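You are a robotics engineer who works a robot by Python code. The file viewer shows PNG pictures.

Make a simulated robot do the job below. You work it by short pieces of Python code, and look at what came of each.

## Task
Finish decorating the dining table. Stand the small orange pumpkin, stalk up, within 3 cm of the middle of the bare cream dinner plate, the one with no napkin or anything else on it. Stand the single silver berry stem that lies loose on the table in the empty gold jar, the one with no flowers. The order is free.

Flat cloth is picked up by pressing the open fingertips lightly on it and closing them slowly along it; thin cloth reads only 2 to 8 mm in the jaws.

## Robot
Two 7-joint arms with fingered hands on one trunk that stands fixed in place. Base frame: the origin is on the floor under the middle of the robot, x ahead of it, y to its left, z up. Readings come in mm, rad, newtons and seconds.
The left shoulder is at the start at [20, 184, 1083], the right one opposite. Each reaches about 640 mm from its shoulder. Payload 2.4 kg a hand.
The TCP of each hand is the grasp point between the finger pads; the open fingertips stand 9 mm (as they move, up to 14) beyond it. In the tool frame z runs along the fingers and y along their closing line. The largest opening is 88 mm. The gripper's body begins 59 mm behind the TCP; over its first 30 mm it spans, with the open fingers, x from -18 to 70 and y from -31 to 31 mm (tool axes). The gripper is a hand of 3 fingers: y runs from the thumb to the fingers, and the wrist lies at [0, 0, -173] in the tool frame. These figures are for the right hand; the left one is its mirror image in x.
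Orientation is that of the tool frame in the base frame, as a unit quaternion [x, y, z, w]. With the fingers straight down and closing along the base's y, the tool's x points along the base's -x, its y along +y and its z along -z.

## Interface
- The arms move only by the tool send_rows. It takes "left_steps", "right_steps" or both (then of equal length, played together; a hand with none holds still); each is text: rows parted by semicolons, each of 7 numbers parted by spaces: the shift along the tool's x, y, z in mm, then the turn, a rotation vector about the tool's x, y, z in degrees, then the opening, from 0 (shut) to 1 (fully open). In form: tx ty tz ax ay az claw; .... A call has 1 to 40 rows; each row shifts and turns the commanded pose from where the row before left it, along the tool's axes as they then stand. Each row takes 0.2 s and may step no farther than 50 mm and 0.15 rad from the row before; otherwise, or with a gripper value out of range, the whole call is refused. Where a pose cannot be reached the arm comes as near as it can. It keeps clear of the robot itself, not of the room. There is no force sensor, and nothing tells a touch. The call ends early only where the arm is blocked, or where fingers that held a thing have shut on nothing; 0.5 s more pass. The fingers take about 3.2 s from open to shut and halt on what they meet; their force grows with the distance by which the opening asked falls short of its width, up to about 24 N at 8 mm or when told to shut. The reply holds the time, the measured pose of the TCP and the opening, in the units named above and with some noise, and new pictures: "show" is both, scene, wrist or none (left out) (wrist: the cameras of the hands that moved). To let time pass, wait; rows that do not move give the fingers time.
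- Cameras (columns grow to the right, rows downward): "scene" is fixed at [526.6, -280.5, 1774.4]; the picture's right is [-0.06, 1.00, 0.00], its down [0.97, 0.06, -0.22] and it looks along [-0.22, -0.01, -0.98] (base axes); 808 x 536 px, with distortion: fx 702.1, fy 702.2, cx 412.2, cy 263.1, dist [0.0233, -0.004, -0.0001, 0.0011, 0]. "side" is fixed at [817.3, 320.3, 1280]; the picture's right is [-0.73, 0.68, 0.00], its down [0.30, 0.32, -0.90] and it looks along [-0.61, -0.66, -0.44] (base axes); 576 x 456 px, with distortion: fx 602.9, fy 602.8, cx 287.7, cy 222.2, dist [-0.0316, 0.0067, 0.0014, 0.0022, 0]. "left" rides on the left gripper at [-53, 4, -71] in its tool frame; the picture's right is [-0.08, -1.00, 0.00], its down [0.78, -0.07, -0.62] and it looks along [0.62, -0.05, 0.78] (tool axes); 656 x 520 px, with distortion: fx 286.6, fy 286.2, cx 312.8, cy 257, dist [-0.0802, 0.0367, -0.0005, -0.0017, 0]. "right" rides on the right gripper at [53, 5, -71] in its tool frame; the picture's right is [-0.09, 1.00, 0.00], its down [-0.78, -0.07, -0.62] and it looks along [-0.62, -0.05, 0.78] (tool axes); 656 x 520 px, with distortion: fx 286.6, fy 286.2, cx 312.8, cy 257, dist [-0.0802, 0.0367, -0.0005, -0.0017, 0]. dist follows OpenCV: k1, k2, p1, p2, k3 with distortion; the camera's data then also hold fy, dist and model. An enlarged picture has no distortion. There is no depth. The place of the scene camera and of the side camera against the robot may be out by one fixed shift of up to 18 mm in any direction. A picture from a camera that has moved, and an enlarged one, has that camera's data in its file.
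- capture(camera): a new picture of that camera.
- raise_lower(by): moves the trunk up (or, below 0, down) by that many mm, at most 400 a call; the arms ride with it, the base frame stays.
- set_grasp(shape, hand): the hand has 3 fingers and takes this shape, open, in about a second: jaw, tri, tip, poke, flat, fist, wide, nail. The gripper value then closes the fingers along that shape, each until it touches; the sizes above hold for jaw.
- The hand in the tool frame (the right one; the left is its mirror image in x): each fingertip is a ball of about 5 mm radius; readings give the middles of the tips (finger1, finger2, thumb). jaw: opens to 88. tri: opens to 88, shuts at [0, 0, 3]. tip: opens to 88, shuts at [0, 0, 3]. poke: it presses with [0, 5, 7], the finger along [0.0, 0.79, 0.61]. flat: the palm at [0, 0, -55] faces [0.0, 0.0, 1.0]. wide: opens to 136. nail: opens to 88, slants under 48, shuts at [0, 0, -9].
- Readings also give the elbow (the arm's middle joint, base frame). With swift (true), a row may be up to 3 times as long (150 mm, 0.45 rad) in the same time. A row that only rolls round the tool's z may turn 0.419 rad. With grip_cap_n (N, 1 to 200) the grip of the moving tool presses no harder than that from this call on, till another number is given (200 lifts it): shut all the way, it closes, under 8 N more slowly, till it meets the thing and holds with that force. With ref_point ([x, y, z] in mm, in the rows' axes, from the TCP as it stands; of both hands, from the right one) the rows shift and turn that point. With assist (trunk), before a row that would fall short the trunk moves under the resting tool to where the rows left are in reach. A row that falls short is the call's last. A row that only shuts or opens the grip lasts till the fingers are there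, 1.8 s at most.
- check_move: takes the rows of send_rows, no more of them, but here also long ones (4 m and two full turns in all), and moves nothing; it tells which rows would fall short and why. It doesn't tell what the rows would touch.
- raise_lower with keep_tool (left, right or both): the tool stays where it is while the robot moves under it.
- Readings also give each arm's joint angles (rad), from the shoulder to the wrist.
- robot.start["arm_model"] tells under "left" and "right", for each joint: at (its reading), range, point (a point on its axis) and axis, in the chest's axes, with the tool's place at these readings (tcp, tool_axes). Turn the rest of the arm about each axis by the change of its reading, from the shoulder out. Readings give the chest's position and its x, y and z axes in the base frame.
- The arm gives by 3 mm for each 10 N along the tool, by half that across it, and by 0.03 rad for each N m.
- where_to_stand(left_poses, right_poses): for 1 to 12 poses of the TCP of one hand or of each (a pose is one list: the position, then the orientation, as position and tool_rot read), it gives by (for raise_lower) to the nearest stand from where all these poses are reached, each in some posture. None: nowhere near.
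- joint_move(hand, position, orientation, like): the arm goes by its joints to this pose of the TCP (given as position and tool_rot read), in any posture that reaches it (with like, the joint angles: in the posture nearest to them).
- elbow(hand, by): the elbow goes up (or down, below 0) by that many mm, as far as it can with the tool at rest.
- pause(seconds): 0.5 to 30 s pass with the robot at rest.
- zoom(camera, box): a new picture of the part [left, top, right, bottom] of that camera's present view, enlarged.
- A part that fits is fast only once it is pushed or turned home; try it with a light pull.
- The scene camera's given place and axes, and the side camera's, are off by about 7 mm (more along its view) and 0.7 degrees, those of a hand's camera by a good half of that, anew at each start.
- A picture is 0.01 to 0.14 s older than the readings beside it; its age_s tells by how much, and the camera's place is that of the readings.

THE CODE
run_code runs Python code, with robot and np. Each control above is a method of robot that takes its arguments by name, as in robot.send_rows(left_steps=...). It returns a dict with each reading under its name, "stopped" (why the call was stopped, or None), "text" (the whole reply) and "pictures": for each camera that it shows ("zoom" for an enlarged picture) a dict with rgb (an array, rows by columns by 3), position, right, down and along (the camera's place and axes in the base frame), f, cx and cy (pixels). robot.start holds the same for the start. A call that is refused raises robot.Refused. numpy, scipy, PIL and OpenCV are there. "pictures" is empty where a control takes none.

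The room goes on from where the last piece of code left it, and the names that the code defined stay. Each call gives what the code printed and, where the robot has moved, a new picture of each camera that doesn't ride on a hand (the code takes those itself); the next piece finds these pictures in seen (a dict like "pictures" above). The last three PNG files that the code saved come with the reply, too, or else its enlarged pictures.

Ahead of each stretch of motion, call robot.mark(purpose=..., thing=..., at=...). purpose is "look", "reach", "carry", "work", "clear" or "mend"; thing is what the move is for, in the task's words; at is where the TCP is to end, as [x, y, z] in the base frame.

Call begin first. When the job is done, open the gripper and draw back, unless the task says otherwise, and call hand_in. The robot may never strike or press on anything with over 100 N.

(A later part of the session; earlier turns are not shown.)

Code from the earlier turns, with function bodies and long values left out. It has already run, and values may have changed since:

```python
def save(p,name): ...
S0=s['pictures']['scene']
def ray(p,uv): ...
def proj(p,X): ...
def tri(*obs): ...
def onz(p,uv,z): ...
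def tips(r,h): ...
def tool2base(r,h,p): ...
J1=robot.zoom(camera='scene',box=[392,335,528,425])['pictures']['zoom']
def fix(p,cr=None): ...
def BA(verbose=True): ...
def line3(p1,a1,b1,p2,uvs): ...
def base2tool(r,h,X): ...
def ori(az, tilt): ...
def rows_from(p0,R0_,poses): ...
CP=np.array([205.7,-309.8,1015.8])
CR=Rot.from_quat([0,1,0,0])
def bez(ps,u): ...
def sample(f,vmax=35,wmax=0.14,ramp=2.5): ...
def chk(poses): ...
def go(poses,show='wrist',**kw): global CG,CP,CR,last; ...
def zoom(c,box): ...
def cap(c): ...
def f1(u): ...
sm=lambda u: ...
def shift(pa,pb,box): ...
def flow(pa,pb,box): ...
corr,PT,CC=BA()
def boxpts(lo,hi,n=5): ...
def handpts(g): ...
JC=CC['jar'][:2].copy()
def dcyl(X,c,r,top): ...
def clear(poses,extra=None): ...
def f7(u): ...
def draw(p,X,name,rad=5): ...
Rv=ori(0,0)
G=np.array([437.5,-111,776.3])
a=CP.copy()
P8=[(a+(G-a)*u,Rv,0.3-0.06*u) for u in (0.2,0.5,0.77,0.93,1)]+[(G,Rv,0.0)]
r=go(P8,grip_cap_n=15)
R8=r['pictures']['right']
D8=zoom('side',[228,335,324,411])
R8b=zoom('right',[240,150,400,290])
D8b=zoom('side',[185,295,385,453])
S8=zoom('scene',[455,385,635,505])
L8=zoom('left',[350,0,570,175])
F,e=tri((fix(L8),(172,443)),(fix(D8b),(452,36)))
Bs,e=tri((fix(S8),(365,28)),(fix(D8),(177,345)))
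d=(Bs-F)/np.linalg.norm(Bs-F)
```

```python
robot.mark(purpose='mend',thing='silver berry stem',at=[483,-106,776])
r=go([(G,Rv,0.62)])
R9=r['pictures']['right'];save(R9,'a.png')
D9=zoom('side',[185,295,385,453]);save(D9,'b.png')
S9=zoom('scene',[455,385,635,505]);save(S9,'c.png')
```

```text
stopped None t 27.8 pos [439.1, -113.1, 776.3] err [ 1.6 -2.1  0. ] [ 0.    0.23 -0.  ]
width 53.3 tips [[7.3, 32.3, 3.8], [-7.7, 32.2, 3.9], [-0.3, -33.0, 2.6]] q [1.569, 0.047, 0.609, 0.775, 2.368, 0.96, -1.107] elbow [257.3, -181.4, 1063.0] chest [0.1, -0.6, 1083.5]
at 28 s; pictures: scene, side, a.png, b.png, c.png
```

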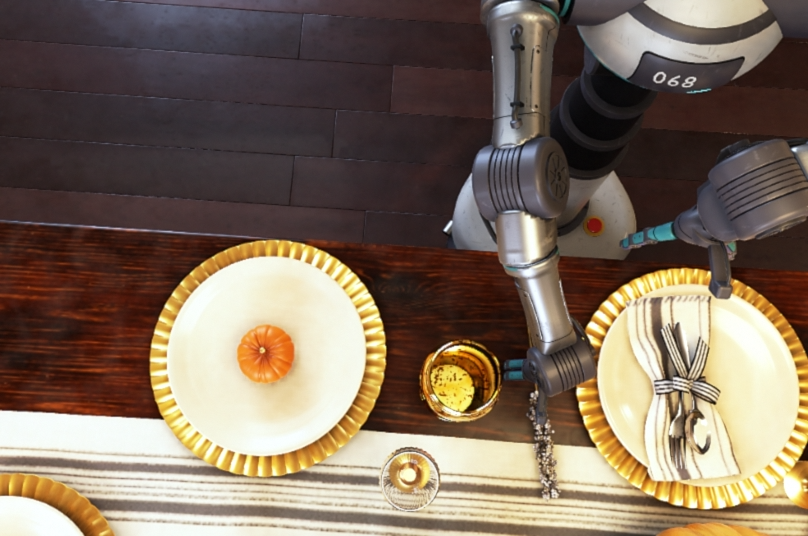

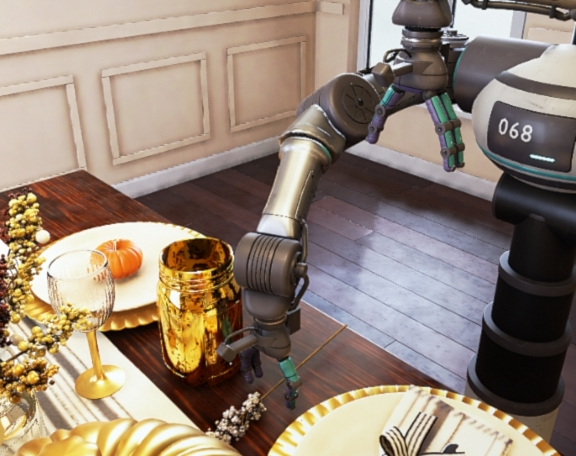

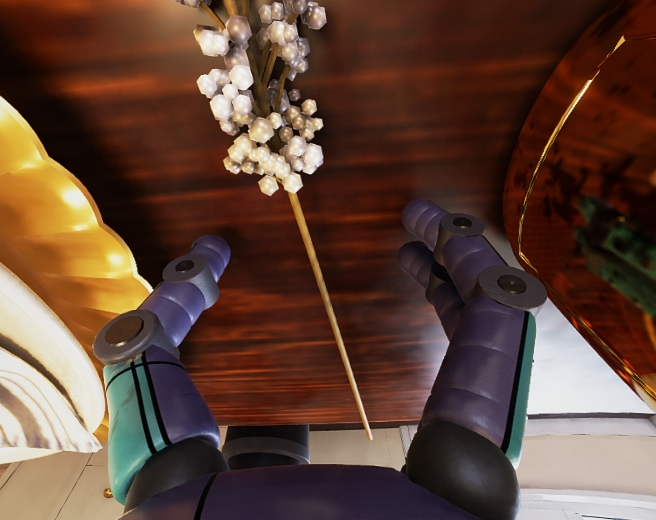

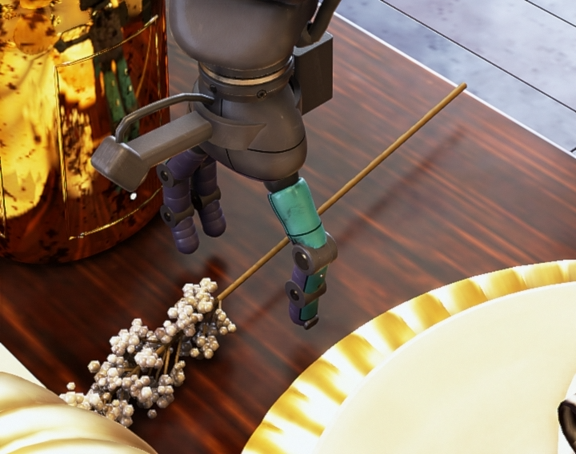

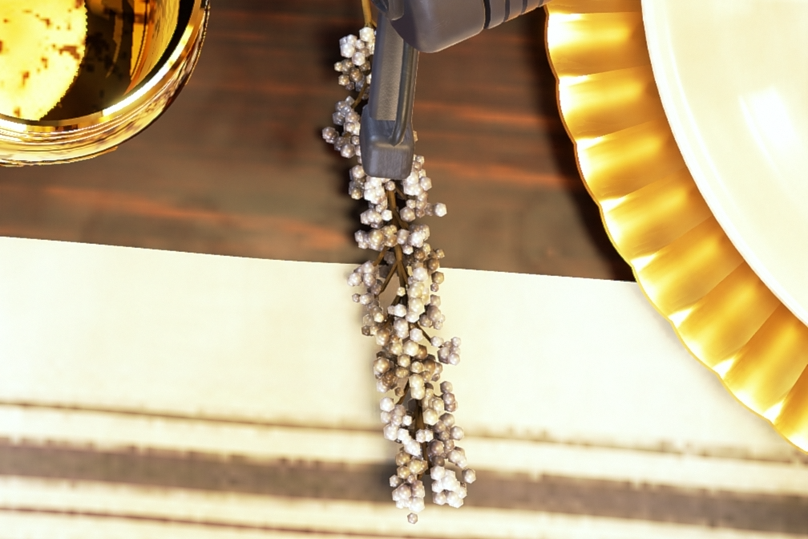

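```python
F,e=tri((fix(R9),(371,439)),(fix(D9),(465,86)));print(F,e)
Bs,e=tri((fix(S9),(369,24)),(fix(D9),(219,299)));print(Bs,e)
ln=line3(R9,(292,193),(371,439),D9,[(219,299),(325,207),(465,86)]);print(ln)
d=(Bs-F)/np.linalg.norm(Bs-F);az=np.degrees(np.arctan2(d[1],d[0]));print(d,az,F+d*208)
d2=(ln[0]-ln[2])/np.linalg.norm(ln[0]-ln[2]);print(ln[2]+d2*208)
# jar floor
for z in(762,766,770,775):
    X=np.array([onz(fix(J1),uv,z) for uv in[(340,176),(488,320),(440,440),(250,205),(445,222)]]);print(z,np.linalg.norm(X[:,:2]-JC,axis=1).round(1))
g2=(F+d*208+ln[2]+d2*208)/2
for t in(8,10,12,14):
    print(t);chk([([g2[0],g2[1],775],ori(az,t),0.62)])
```

```text
[ 276.3 -136.9  775.4] [np.float64(1.8), np.float64(1.8)]
[ 461.  -106.2  775. ] [np.float64(0.3), np.float64(0.3)]
[[ 459.  -108.2  772.4]
 [ 387.1 -119.6  772.4]
 [ 274.8 -137.3  772.3]]
[ 0.98646375  0.16396555 -0.00213636] 9.437168210382259 [ 481.48446044 -102.79516548  774.95563734]
[ 480.25195346 -104.8426067   772.41153743]
762 [29.3 27.1 37.2 37.  23.7]
766 [29.1 26.8 37.1 36.9 23.3]
770 [28.8 26.5 37.1 36.8 22.9]
775 [28.5 26.1 37.  36.8 22.3]
8
1 rows: every row is in reach
right fingertips at the last pose, as now bent (base frame): [[495.0, -134.0, 772.0], [479.0, -137.0, 771.0], [476.0, -71.0, 772.0]]
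10
1 rows: every row is in reach
right fingertips at the last pose, as now bent (base frame): [[495.0, -134.0, 772.0], [479.0, -137.0, 770.0], [477.0, -71.0, 772.0]]
12
1 rows: every row is in reach
right fingertips at the last pose, as now bent (base frame): [[495.0, -134.0, 773.0], [480.0, -136.0, 770.0], [477.0, -71.0, 772.0]]
14
1 rows: every row is in reach
right fingertips at the last pose, as now bent (base frame): [[495.0, -134.0, 773.0], [480.0, -136.0, 770.0], [477.0, -71.0, 772.0]]
at 28 s; pictures: scene, side
```

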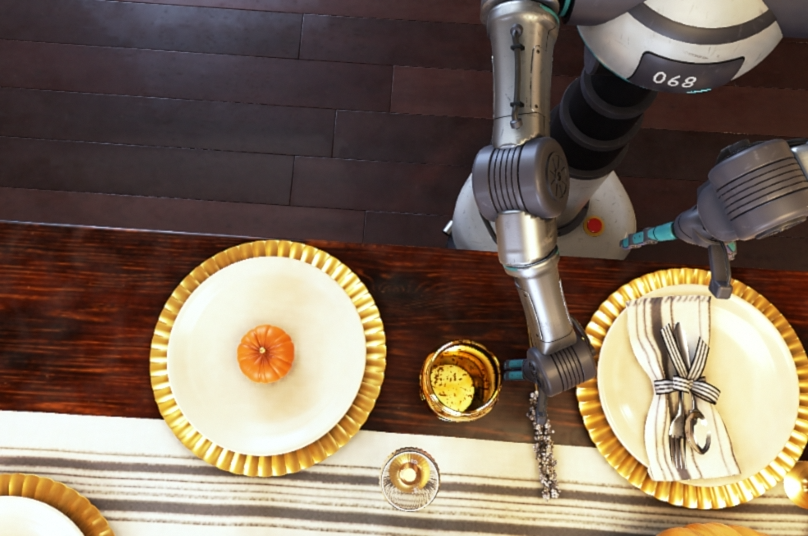

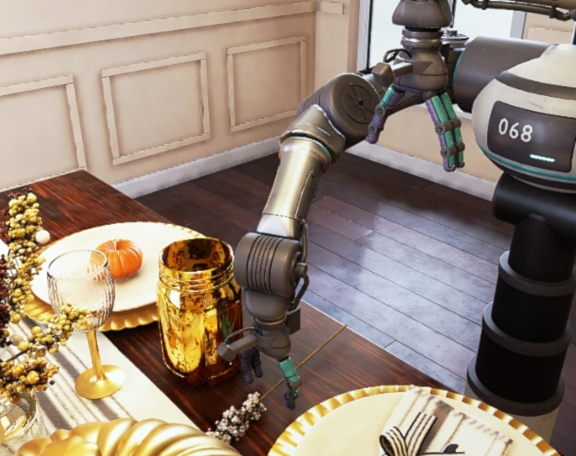

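```python
a=CP.copy();G2=np.array([482,-103.8,776.5]);AZ=9.3;T2=10
P9=sample(lambda u:(a+(G2-a)*u+[0,0,3*np.sin(np.pi*u)],ori(AZ*u,T2*u),0.62),vmax=10,wmax=0.06,ramp=2)
r=go(P9+[(G2,ori(AZ,T2),0.0)],grip_cap_n=9)
R10=r['pictures']['right'];save(R10,'a.png')
D10=zoom('side',[200,355,296,431]);save(D10,'b.png')
R10b=zoom('right',[210,150,410,310]);save(R10b,'c.png')
```

```text
stopped None t 31.6 pos [482.7, -104.5, 776.5] err [ 0.7 -0.7  0. ] [-0.09 -0.14 -0.21]
width 22.1 tips [[8.3, 15.9, 3.0], [-7.4, 16.5, 2.9], [0.0, -18.4, 3.5]] q [1.452, -0.021, 0.667, 0.489, 2.321, 0.909, -1.346] elbow [252.9, -161.9, 1036.3] chest [0.1, -0.6, 1083.5]
at 32 s; pictures: scene, side, a.png, b.png, c.png
```

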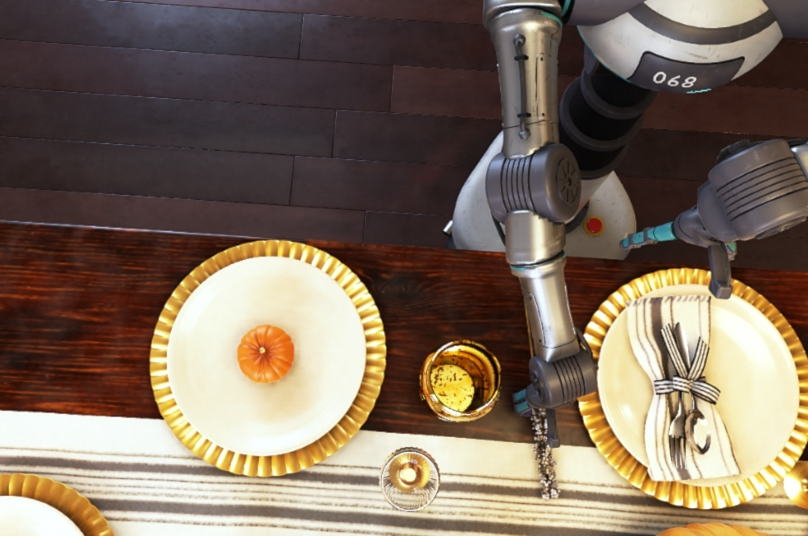

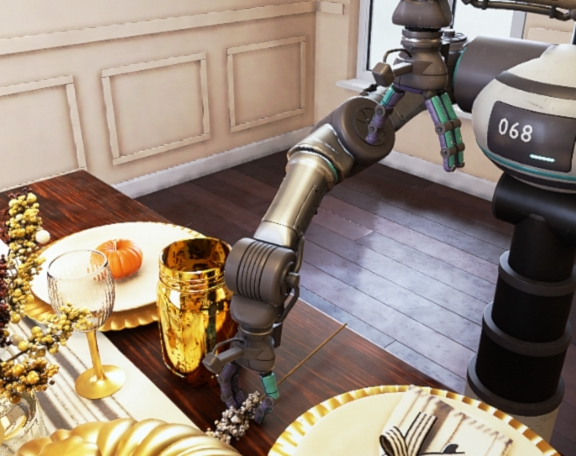

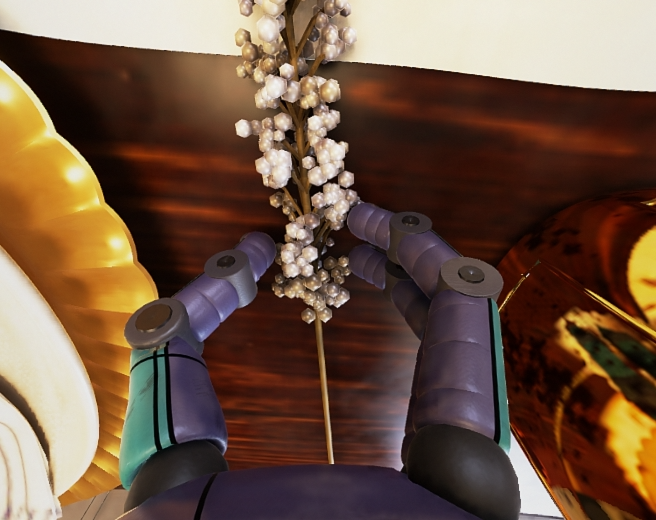

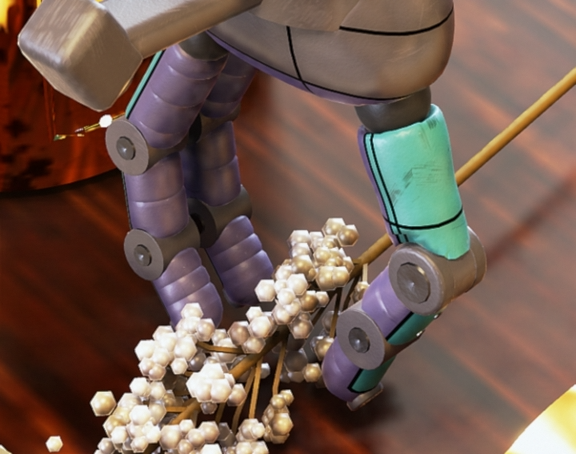

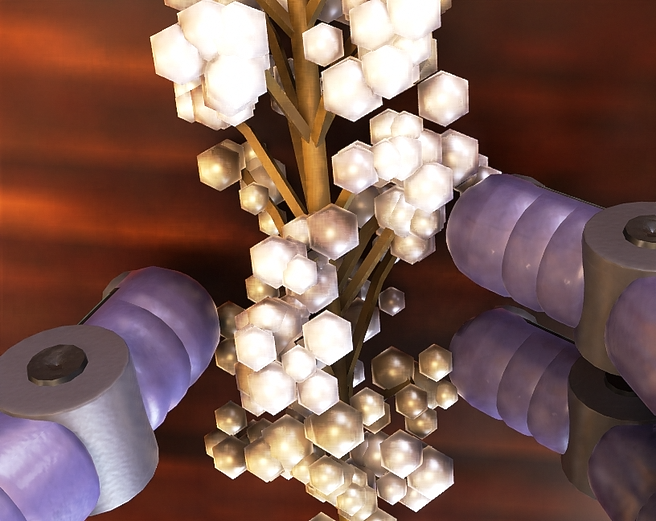

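```python
Rg2=ori(AZ,T2)
Fw=np.array([275.8,-137,774.]);dw=np.array([np.cos(np.radians(9.3)),np.sin(np.radians(9.3)),0])
STEM=Rg2.inv().apply(np.array([Fw+dw*t for t in np.linspace(0,334,30)])-G2);print(STEM[0],STEM[-1])
LEAN=14
Rj=ori(0,T2+90-LEAN)
over=np.array([JC[0]-10,JC[1],950])-Rj.apply(STEM[0]);fin=np.array([JC[0]-30,JC[1],768])-Rj.apply(STEM[0]);print(over,fin)
robot.mark(purpose='carry',thing='silver berry stem',at=fin.round().tolist())
r=go([(G2+[0,0,z],Rg2,0) for z in(6,16,30,46,60)])
R11=r['pictures']['right'];save(R11,'a.png')
print('in-hand shift',flow(R10,R11,(250,120,350,210)),flow(R10,R11,(280,215,350,330)))
a=CP.copy()
def f12(u):
    k=sm(np.clip((u-0.06)/0.94,0,1))
    return bez([a,a+[-2,0,110],[475,-125,1030],[470,-225,1110],over+[-22,0,22],over],u),ori(AZ*(1-sm(u)),T2+(90-LEAN)*k),0
P12=sample(f12,vmax=28,wmax=0.10,ramp=3)
clear(P12,STEM);chk(P12+[(fin,Rj,0),(fin+[-90,0,25],Rj,1)])
```

```text
[-206.11604087   -0.55909813  -33.80525263] [122.80974864  -0.55909813  24.19323871]
[ 497.70962026 -220.30944346 1153.25581734] [ 477.70962026 -220.30944346  971.25581734]
stopped None t 33.1 pos [482.3, -104.2, 835.9] err [ 0.3 -0.4 -0.6] [-0.09 -0.14 -0.21]
width 22.1 tips [[8.3, 15.9, 3.0], [-7.4, 16.5, 2.9], [0.0, -18.4, 3.5]] q [1.709, 0.04, 0.597, 0.785, 2.381, 0.901, -1.258] elbow [258.8, -179.4, 1094.3] chest [0.1, -0.6, 1083.8]
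in-hand shift [ 0.04 -0.83] [-0.02 -0.  ]
[ 482. -104.  846.] 27 123 67 stem 58 146 226 [ 276. -137.  843.] [605. -83. 843.]
[ 481. -104.  864.] 27 122 62 stem 58 146 209 [ 275. -137.  861.] [605. -84. 861.]
[ 481. -107.  891.] 26 121 60 stem 56 143 184 [ 274. -139.  887.] [604. -86. 890.]
[ 480. -111.  918.] 23 117 54 stem 52 139 163 [ 274. -142.  907.] [603. -91. 921.]
[ 479. -117.  945.] 18 112 44 stem 49 133 146 [ 273. -146.  922.] [602. -99. 955.]
[ 478. -126.  971.] 30 109 39 stem 53 131 134 [ 274. -152.  932.] [ 600. -109.  990.]
[ 477. -136.  996.] 53 112 41 stem 63 136 125 [ 278. -159.  938.] [ 597. -121. 1027.]
[ 476. -146. 1018.] 74 120 46 stem 71 144 122 [ 283. -167.  941.] [ 593. -133. 1060.]
[ 476. -156. 1038.] 93 128 54 stem 76 153 122 [ 291. -174.  942.] [ 588. -145. 1091.]
[ 475. -166. 1055.] 110 135 62 stem 78 161 125 [ 300. -181.  942.] [ 582. -156. 1120.]
[ 475. -176. 1072.] 126 143 70 stem 76 167 129 [ 312. -187.  943.] [ 576. -168. 1147.]
[ 475. -185. 1088.] 142 152 78 stem 72 171 135 [ 325. -194.  943.] [ 568. -178. 1172.]
[ 476. -193. 1103.] 156 162 86 stem 64 170 142 [ 340. -200.  944.] [ 560. -188. 1195.]
[ 477. -201. 1117.] 171 173 92 stem 53 167 150 [ 357. -206.  946.] [ 552. -198. 1217.]
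[ 478. -208. 1130.] 184 183 97 stem 39 159 158 [ 376. -211.  948.] [ 543. -206. 1237.]
[ 481. -214. 1142.] 195 194 102 stem 29 147 167 [ 396. -215.  951.] [ 535. -212. 1255.]
[ 485. -219. 1153.] 198 203 104 stem 30 130 177 [ 420. -219.  954.] [ 528. -218. 1270.]
[ 491. -220. 1157.] 197 205 105 stem 30 114 187 [ 438. -220.  955.] [ 526. -220. 1277.]
[ 498. -220. 1153.] 192 201 105 stem 25 103 193 [ 450. -220.  950.] [ 530. -220. 1274.]
21 rows: every row is in reach
right fingertips at the last pose, as now bent (base frame): [[392.0, -236.0, 1004.0], [390.0, -236.0, 988.0], [391.0, -202.0, 996.0]]
at 33 s; pictures: scene, side, a.png
```

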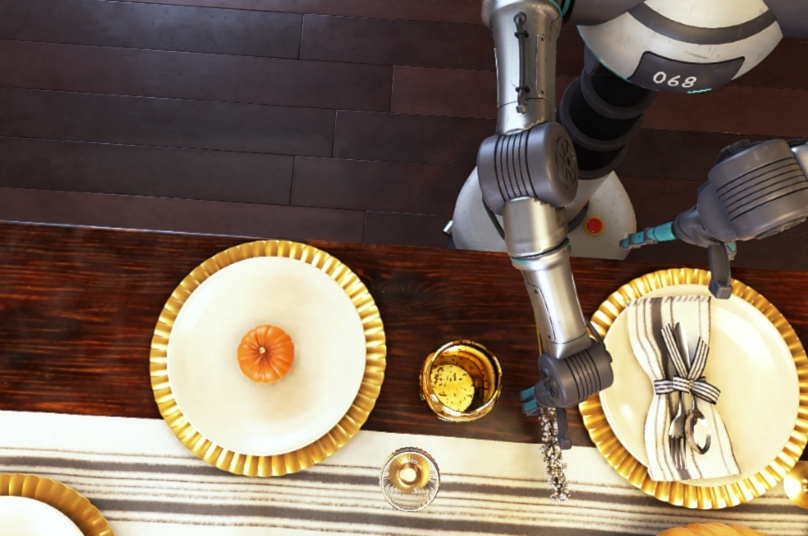

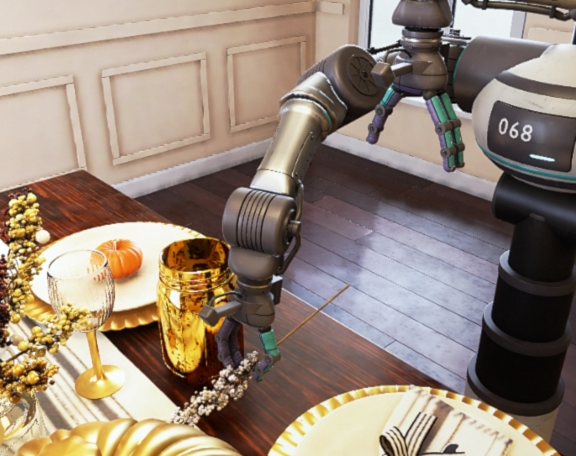

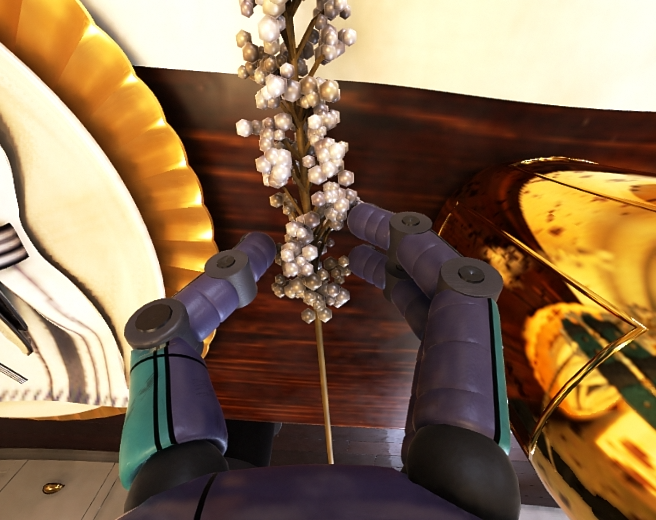

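```python
r=go(P12)
R12=r['pictures']['right'];save(R12,'a.png')
print('in-hand shift',flow(R11,R12,(250,120,350,210)),flow(R11,R12,(280,215,350,330)))
D12=zoom('side',[110,160,290,302]);save(D12,'b.png')
S12=zoom('scene',[392,300,572,420]);save(S12,'c.png')
ft=CP+CR.apply(STEM[0]);print(proj(fix(D12),ft),proj(fix(S12),ft),proj(fix(R12),ft))
```

```text
stopped None t 37.4 pos [498.5, -219.8, 1153.5] err [0.8 0.5 0.2] [-0.17 -0.11 -0.16]
width 22.1 tips [[8.3, 15.9, 3.0], [-7.4, 16.5, 2.9], [0.0, -18.4, 3.5]] q [2.632, -0.276, -0.393, 1.857, 2.789, -0.756, -0.897] elbow [155.3, -129.0, 1275.8] chest [-0.0, -0.6, 1083.4]
in-hand shift [13.13 45.35] [ 50.58 146.34]
[[295.09908041 232.43578254]] [[335.04426068 298.66496394]] [[336.33367123 519.56673008]]
at 37 s; pictures: scene, side, a.png, b.png, c.png
```

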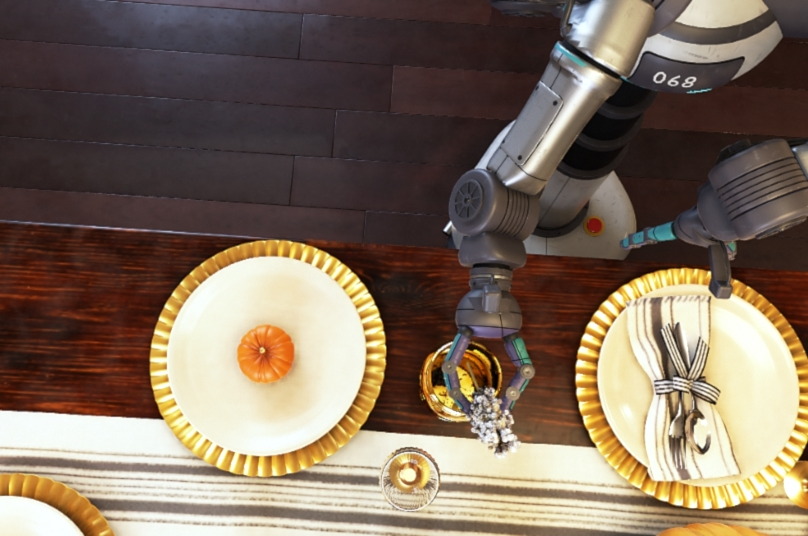

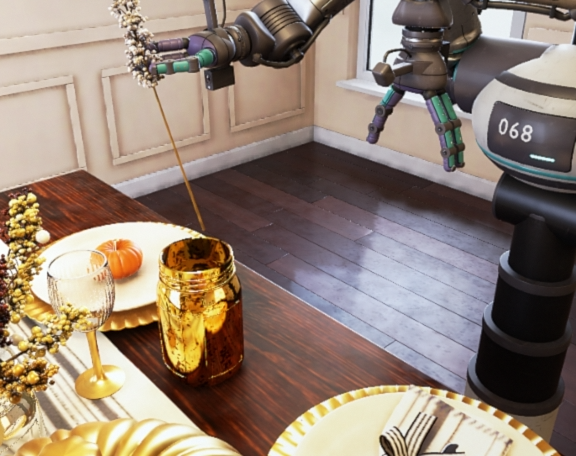

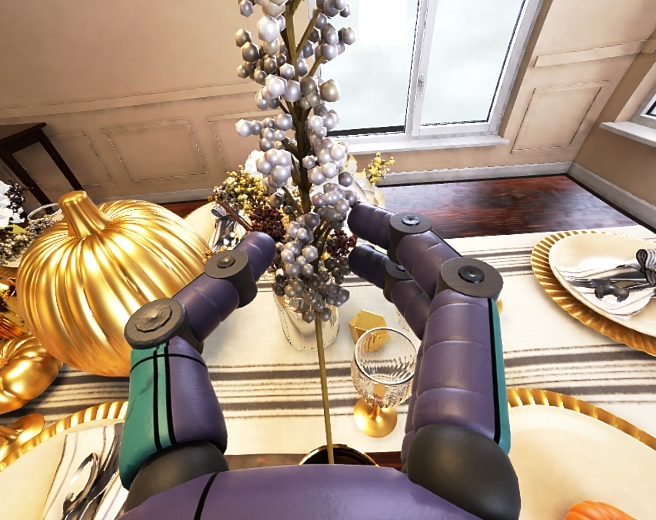

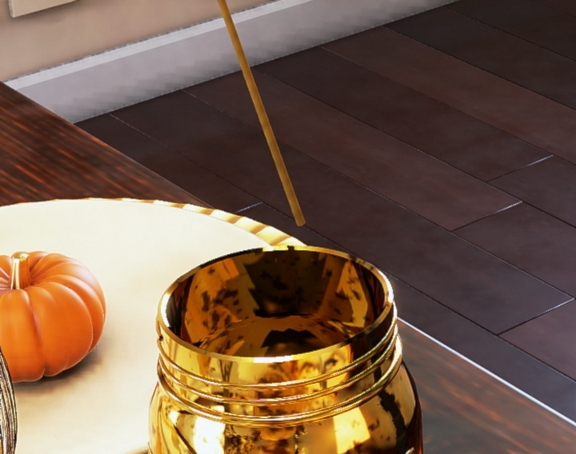

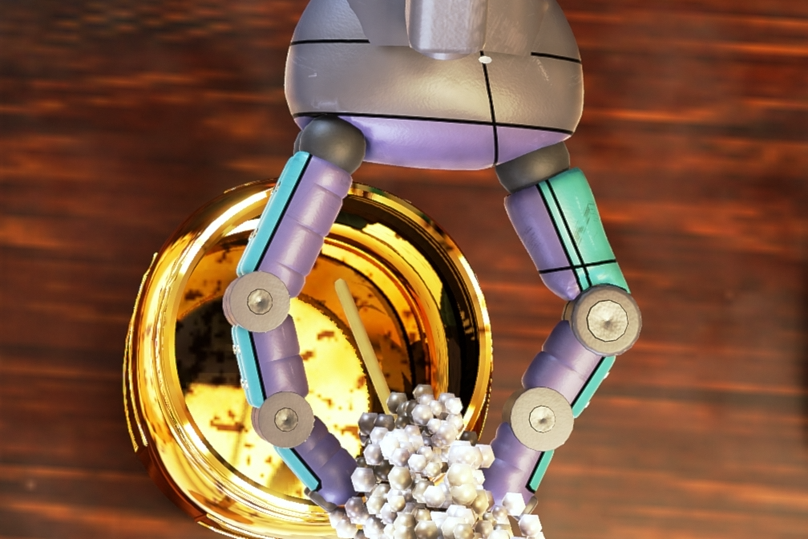

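```python
ftm,e=tri((fix(D12),(300,223)),(fix(S12),(341,283)));print(ftm,e)
off=CP-ftm
fin=np.array([JC[0]-30,JC[1],768])+off;print(fin)
a=CP.copy()
P13=sample(lambda u:(bez([a,a+[-8,0,-80],fin+[0,0,60],fin+[0,0,4]],u),Rj,0),vmax=24,ramp=4)+[(fin,Rj,0)]
c=robot.check_move(right_steps=rows_from(CP,CR,P13));print(c['text'])
print('box corner',fin+Rj.apply([-42,0,-71]))
if 'every row' in c['text'] and max(e)<3:
    r=go(P13)
    R13=r['pictures']['right'];save(R13,'a.png')
    D13=zoom('side',[90,110,330,300]);save(D13,'b.png')
    S13=zoom('scene',[382,310,562,430]);save(S13,'c.png')
```

```text
[ 446.5 -219.1  953.3] [np.float64(0.9), np.float64(0.9)]
[ 480.81840759 -220.9597888   967.95581734]
right hand would fall short: row 4, 5, 6, 7, 8, 9, 10, 12 (row 4: joint 2, 5 at its end (1 is at the shoulder); short by 13.0 mm and 0.0 rad; another posture of the arm reaches the last pose; with assist the robot looks for a place from which the rows are in reach)
right fingertips at the last pose, as now bent (base frame): [[485.0, -237.0, 976.0], [484.0, -237.0, 960.0], [484.0, -203.0, 968.0]]
box corner [ 407.06158812 -220.9597888   931.01083686]
at 37 s; pictures: scene, side
```

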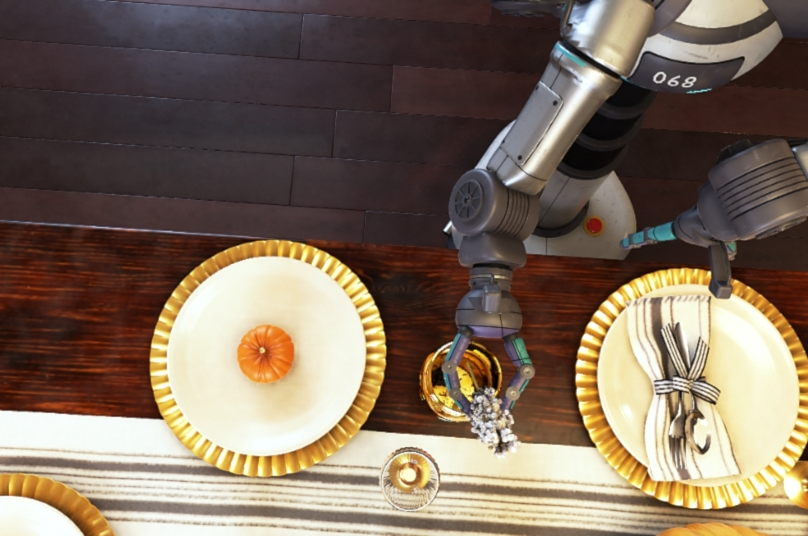

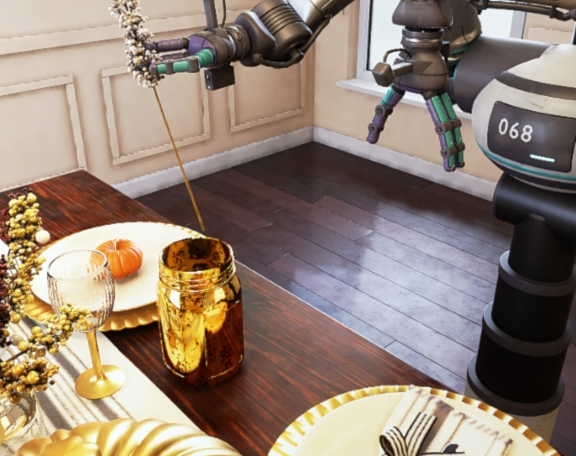

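```python
FT=CR.inv().apply(ftm-CP)
def descent(azf):
    Rf=ori(azf,86);dirv=np.array([np.cos(np.radians(azf)),np.sin(np.radians(azf)),0])
    ff=np.array([JC[0],JC[1],768])-30*dirv
    def f(u):
        R=ori(azf*np.sin(np.pi/2*min(1,u/0.85)),86)
        return ftm+(ff+[0,0,4]-ftm)*u-R.apply(FT),R,0
    return sample(f,vmax=24,wmax=0.08,ramp=3.5)+[(ff-Rf.apply(FT),Rf,0)],dirv
for azf in(8,14,20,28):
    P,dv=descent(azf);print(azf,P[-1][0].round(1))
    chk(P+[(P[-1][0]-dv*t+[0,0,t*0.5],P[-1][1],0.8) for t in(10,30,55,75,85)])
```

```text
8 [ 480.8 -218.   968. ]
17 rows: every row is in reach
right fingertips at the last pose, as now bent (base frame): [[403.0, -245.0, 1018.0], [402.0, -245.0, 1002.0], [398.0, -212.0, 1010.0]]
14 [ 480.5 -215.8  968. ]
17 rows: every row is in reach
right fingertips at the last pose, as now bent (base frame): [[406.0, -251.0, 1018.0], [405.0, -251.0, 1002.0], [397.0, -218.0, 1010.0]]
20 [ 480.  -213.6  968. ]
17 rows: every row is in reach
right fingertips at the last pose, as now bent (base frame): [[409.0, -257.0, 1018.0], [408.0, -257.0, 1002.0], [397.0, -225.0, 1010.0]]
28 [ 478.9 -210.9  968. ]
18 rows: every row is in reach
right fingertips at the last pose, as now bent (base frame): [[415.0, -263.0, 1018.0], [414.0, -264.0, 1002.0], [399.0, -233.0, 1010.0]]
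at 37 s; pictures: scene, side
```

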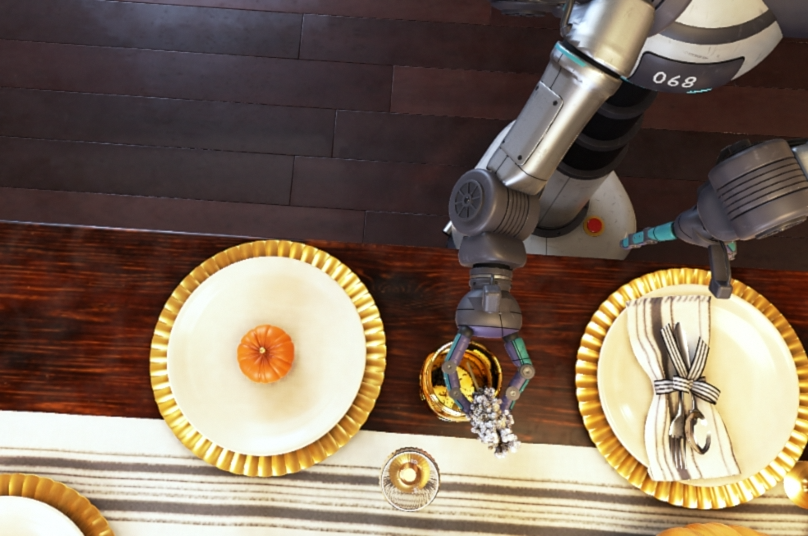

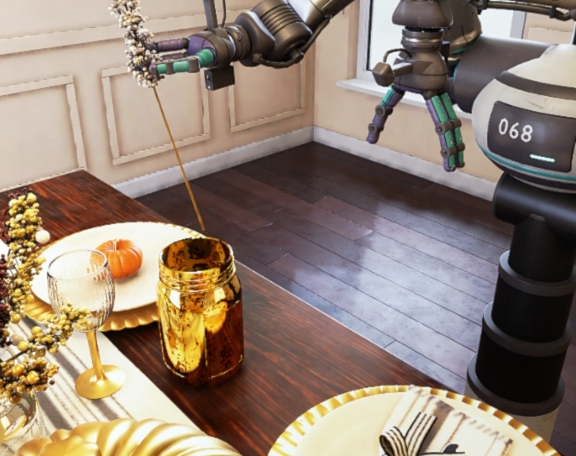

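```python
P13,dv=descent(16)
r=go(P13)
R13=r['pictures']['right'];save(R13,'a.png')
D13=zoom('side',[90,110,330,300]);save(D13,'b.png')
S13=zoom('scene',[382,320,562,440]);save(S13,'c.png')
```

```text
stopped None t 40.1 pos [481.5, -214.5, 968.2] err [1.2 0.6 0.2] [-0.05 -0.32 -0.04]
width 22.1 tips [[8.3, 15.9, 3.0], [-7.4, 16.5, 2.9], [0.0, -18.4, 3.5]] q [2.08, 0.01, -0.312, 1.836, 2.688, -1.381, -1.216] elbow [240.1, -195.3, 1178.3] chest [-0.0, -0.6, 1083.7]
at 40 s; pictures: scene, side, a.png, b.png, c.png
```

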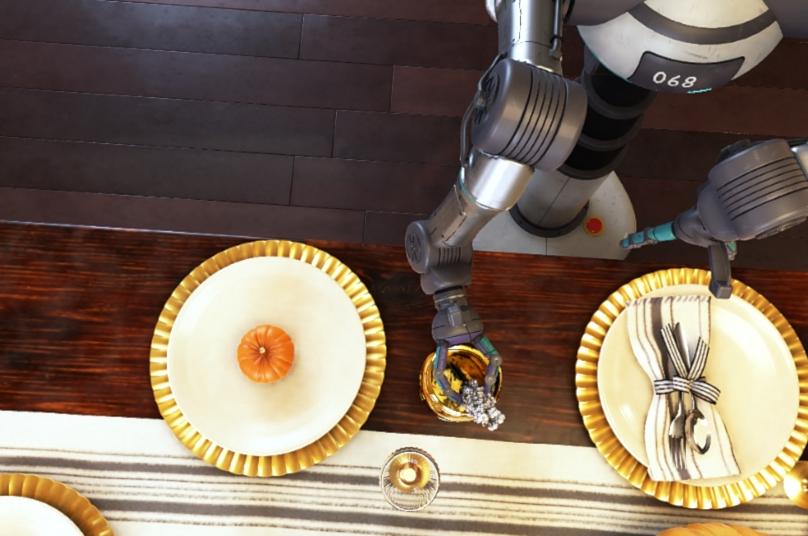

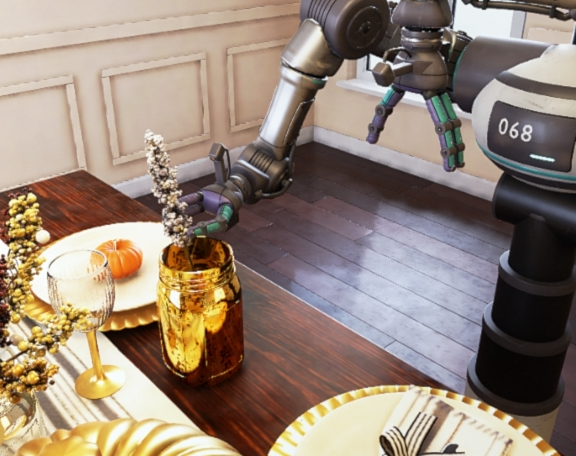

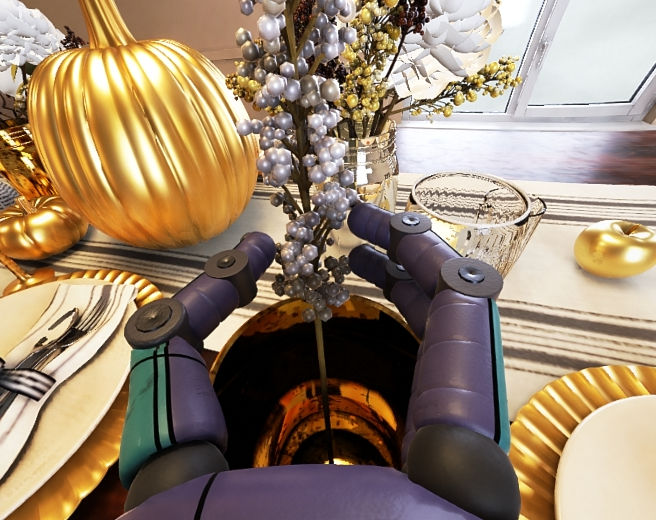

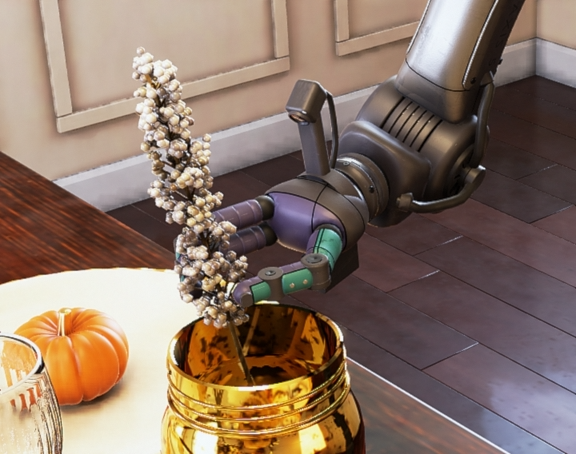

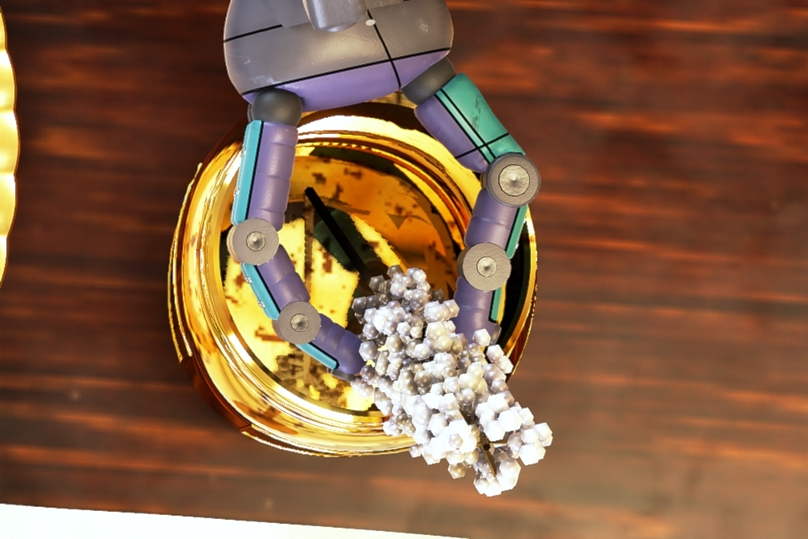

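```python
ff=CP+CR.apply(FT)
P14=[]
for u in(0.25,0.6,0.87,1):
    R=ori(16,86-6*u);P14.append((ff+[0,0,-1.5*u]-R.apply(FT),R,0))
print('box',P14[-1][0]+P14[-1][1].apply([[-42,0,-71],[-42,0,-101]]))
a,Ra=P14[-1][0],P14[-1][1]
b=a-dv*120+[0,0,45]
P15=[(a,Ra,0.7)]+sample(lambda u:(bez([a,a-dv*45+[0,0,22],b],u),Ra,0.7+0.3*u),vmax=26,ramp=3)
c=robot.check_move(right_steps=rows_from(CP,CR,P14+P15));print(c['text'])
if 'every row' in c['text']:
    robot.mark(purpose='carry',thing='silver berry stem',at=a.round().tolist())
    r=go(P14)
    robot.mark(purpose='clear',thing='silver berry stem',at=b.round().tolist())
    r=go(P15)
    R15=r['pictures']['right'];save(R15,'a.png')
    D15=zoom('side',[20,110,380,395]);save(D15,'b.png')
    S15=zoom('scene',[362,330,582,476]);save(S15,'c.png')
```

```text
box [[ 425.92847619 -230.6662025   930.97467052]
 [ 397.52873706 -238.80969665  936.18411585]]
every row is in reach
right fingertips at the last pose, as now bent (base frame): [[394.0, -257.0, 1012.0], [391.0, -258.0, 997.0], [383.0, -224.0, 1004.0]]
stopped None t 41.3 pos [502.2, -209.0, 960.7] err [2.  0.4 0.7] [ 0.05 -0.24  0.08]
width 22.6 tips [[8.3, 15.9, 3.0], [-7.4, 16.5, 2.9], [0.0, -18.4, 3.5]] q [2.08, -0.019, -0.312, 1.733, 2.655, -1.189, -1.145] elbow [240.1, -185.8, 1180.5] chest [-0.1, -0.5, 1083.7]
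stopped None t 44.7 pos [384.4, -242.3, 1003.3] err [-0.4  0.2 -1.7] [ 0.1  -0.07 -0.01]
width 87.7 tips [[8.1, 49.5, 3.7], [-8.0, 48.7, 4.2], [0.5, -50.1, 2.7]] q [2.374, 0.026, -0.518, 2.325, 2.44, -1.529, -1.241] elbow [200.9, -204.5, 1240.5] chest [-0.0, -0.7, 1083.1]
at 45 s; pictures: scene, side, a.png, b.png, c.png
```

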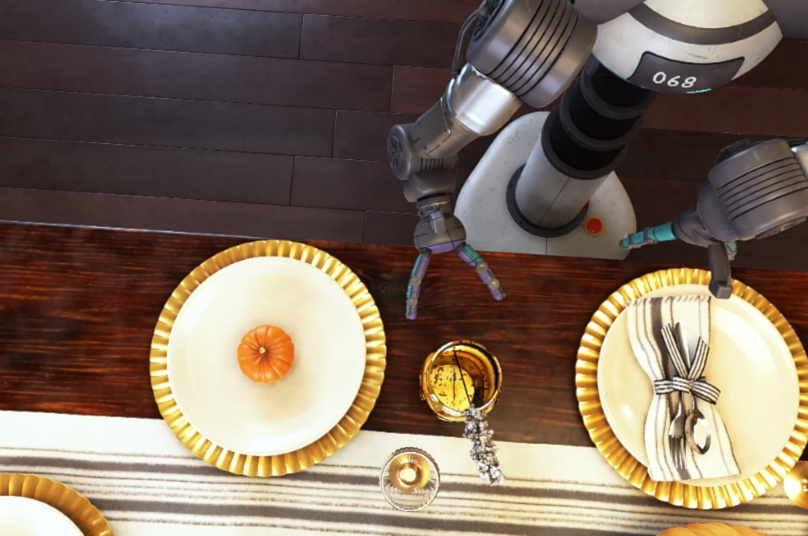

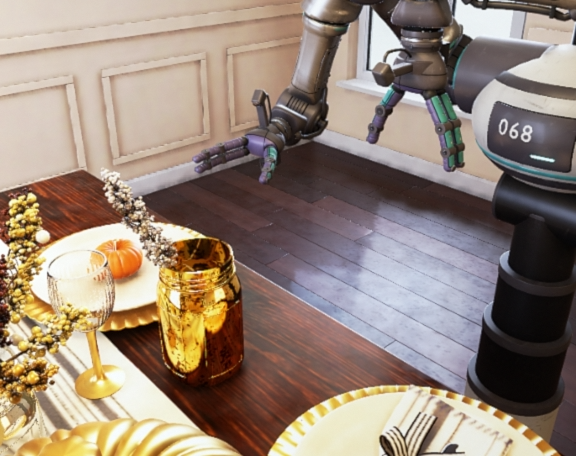

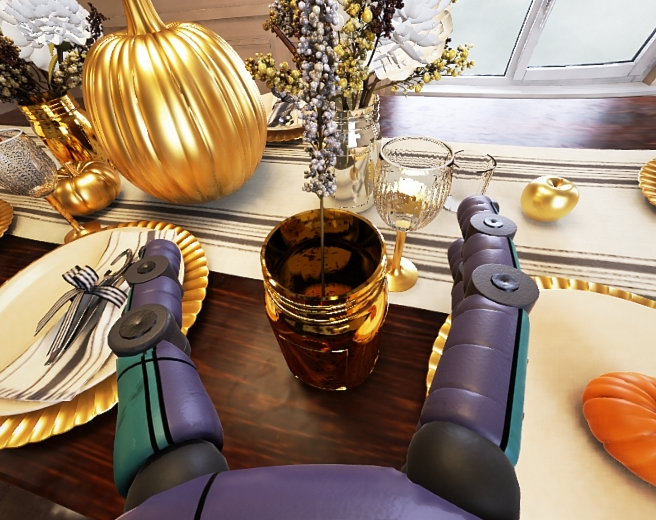

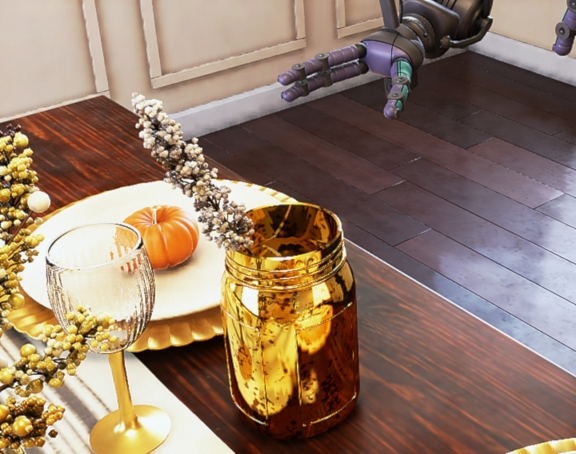

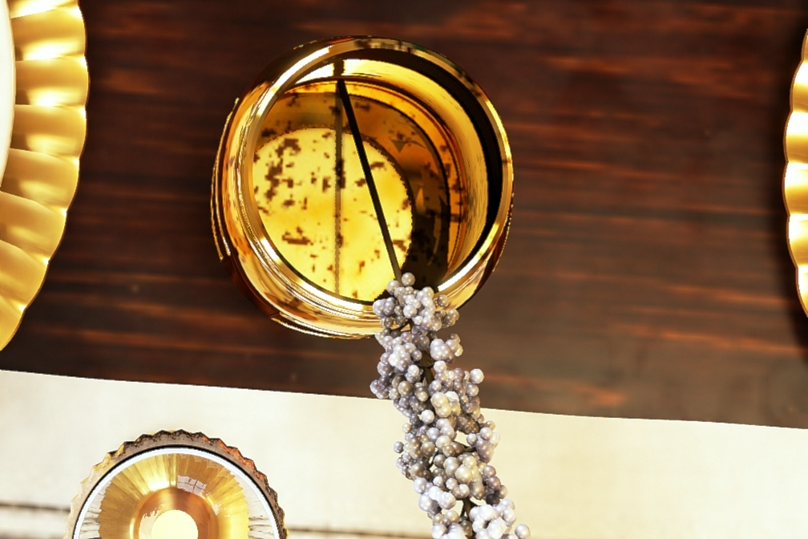

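```python
import time;time.sleep(2)
Sf=cap('scene');Df=zoom('side',[20,110,380,395]);Jf=zoom('scene',[392,335,528,425])
top,e=tri((fix(Sf),(490,477)),(fix(Df),(145,101)));foot=onz(fix(S15),(340,82),768);v=top-foot
print(top,e,foot,np.linalg.norm(v),'lean',np.degrees(np.arccos(v[2]/np.linalg.norm(v))))
print('stem drift px',flow(D15,Df,(130,90,250,250)))
print('jar px',flow(J1,Jf,(170,120,300,400)),'glass',flow(S0,Sf,(378,445,442,512)),'charger',flow(S0,Sf,(148,300,175,430)),'other setting',flow(S0,Sf,(630,310,740,480)))
print('pumpkin off middle mm',np.linalg.norm(onz(fix(Sf),(265.5,353.5),797)[:2]-CC['plate'][:2]))
save(Df,'a.png')
```

```text
[ 563.9 -201.2 1063.4] [np.float64(0.3), np.float64(0.3)] [ 414.7 -223.9  768. ] 331.71838960178263 lean 27.062043539020163
stem drift px [-0.  0.]
jar px [-0.02 -0.11] glass [-0.   -0.01] charger [-0.04 -0.03] other setting [-0. -0.]
pumpkin off middle mm 2.018094035609911
at 45 s; pictures: a.png
```

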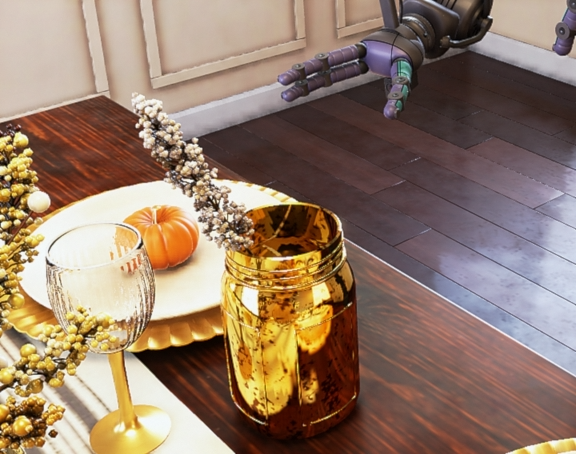

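Request:
hand_in()

```text
Handed in.
```

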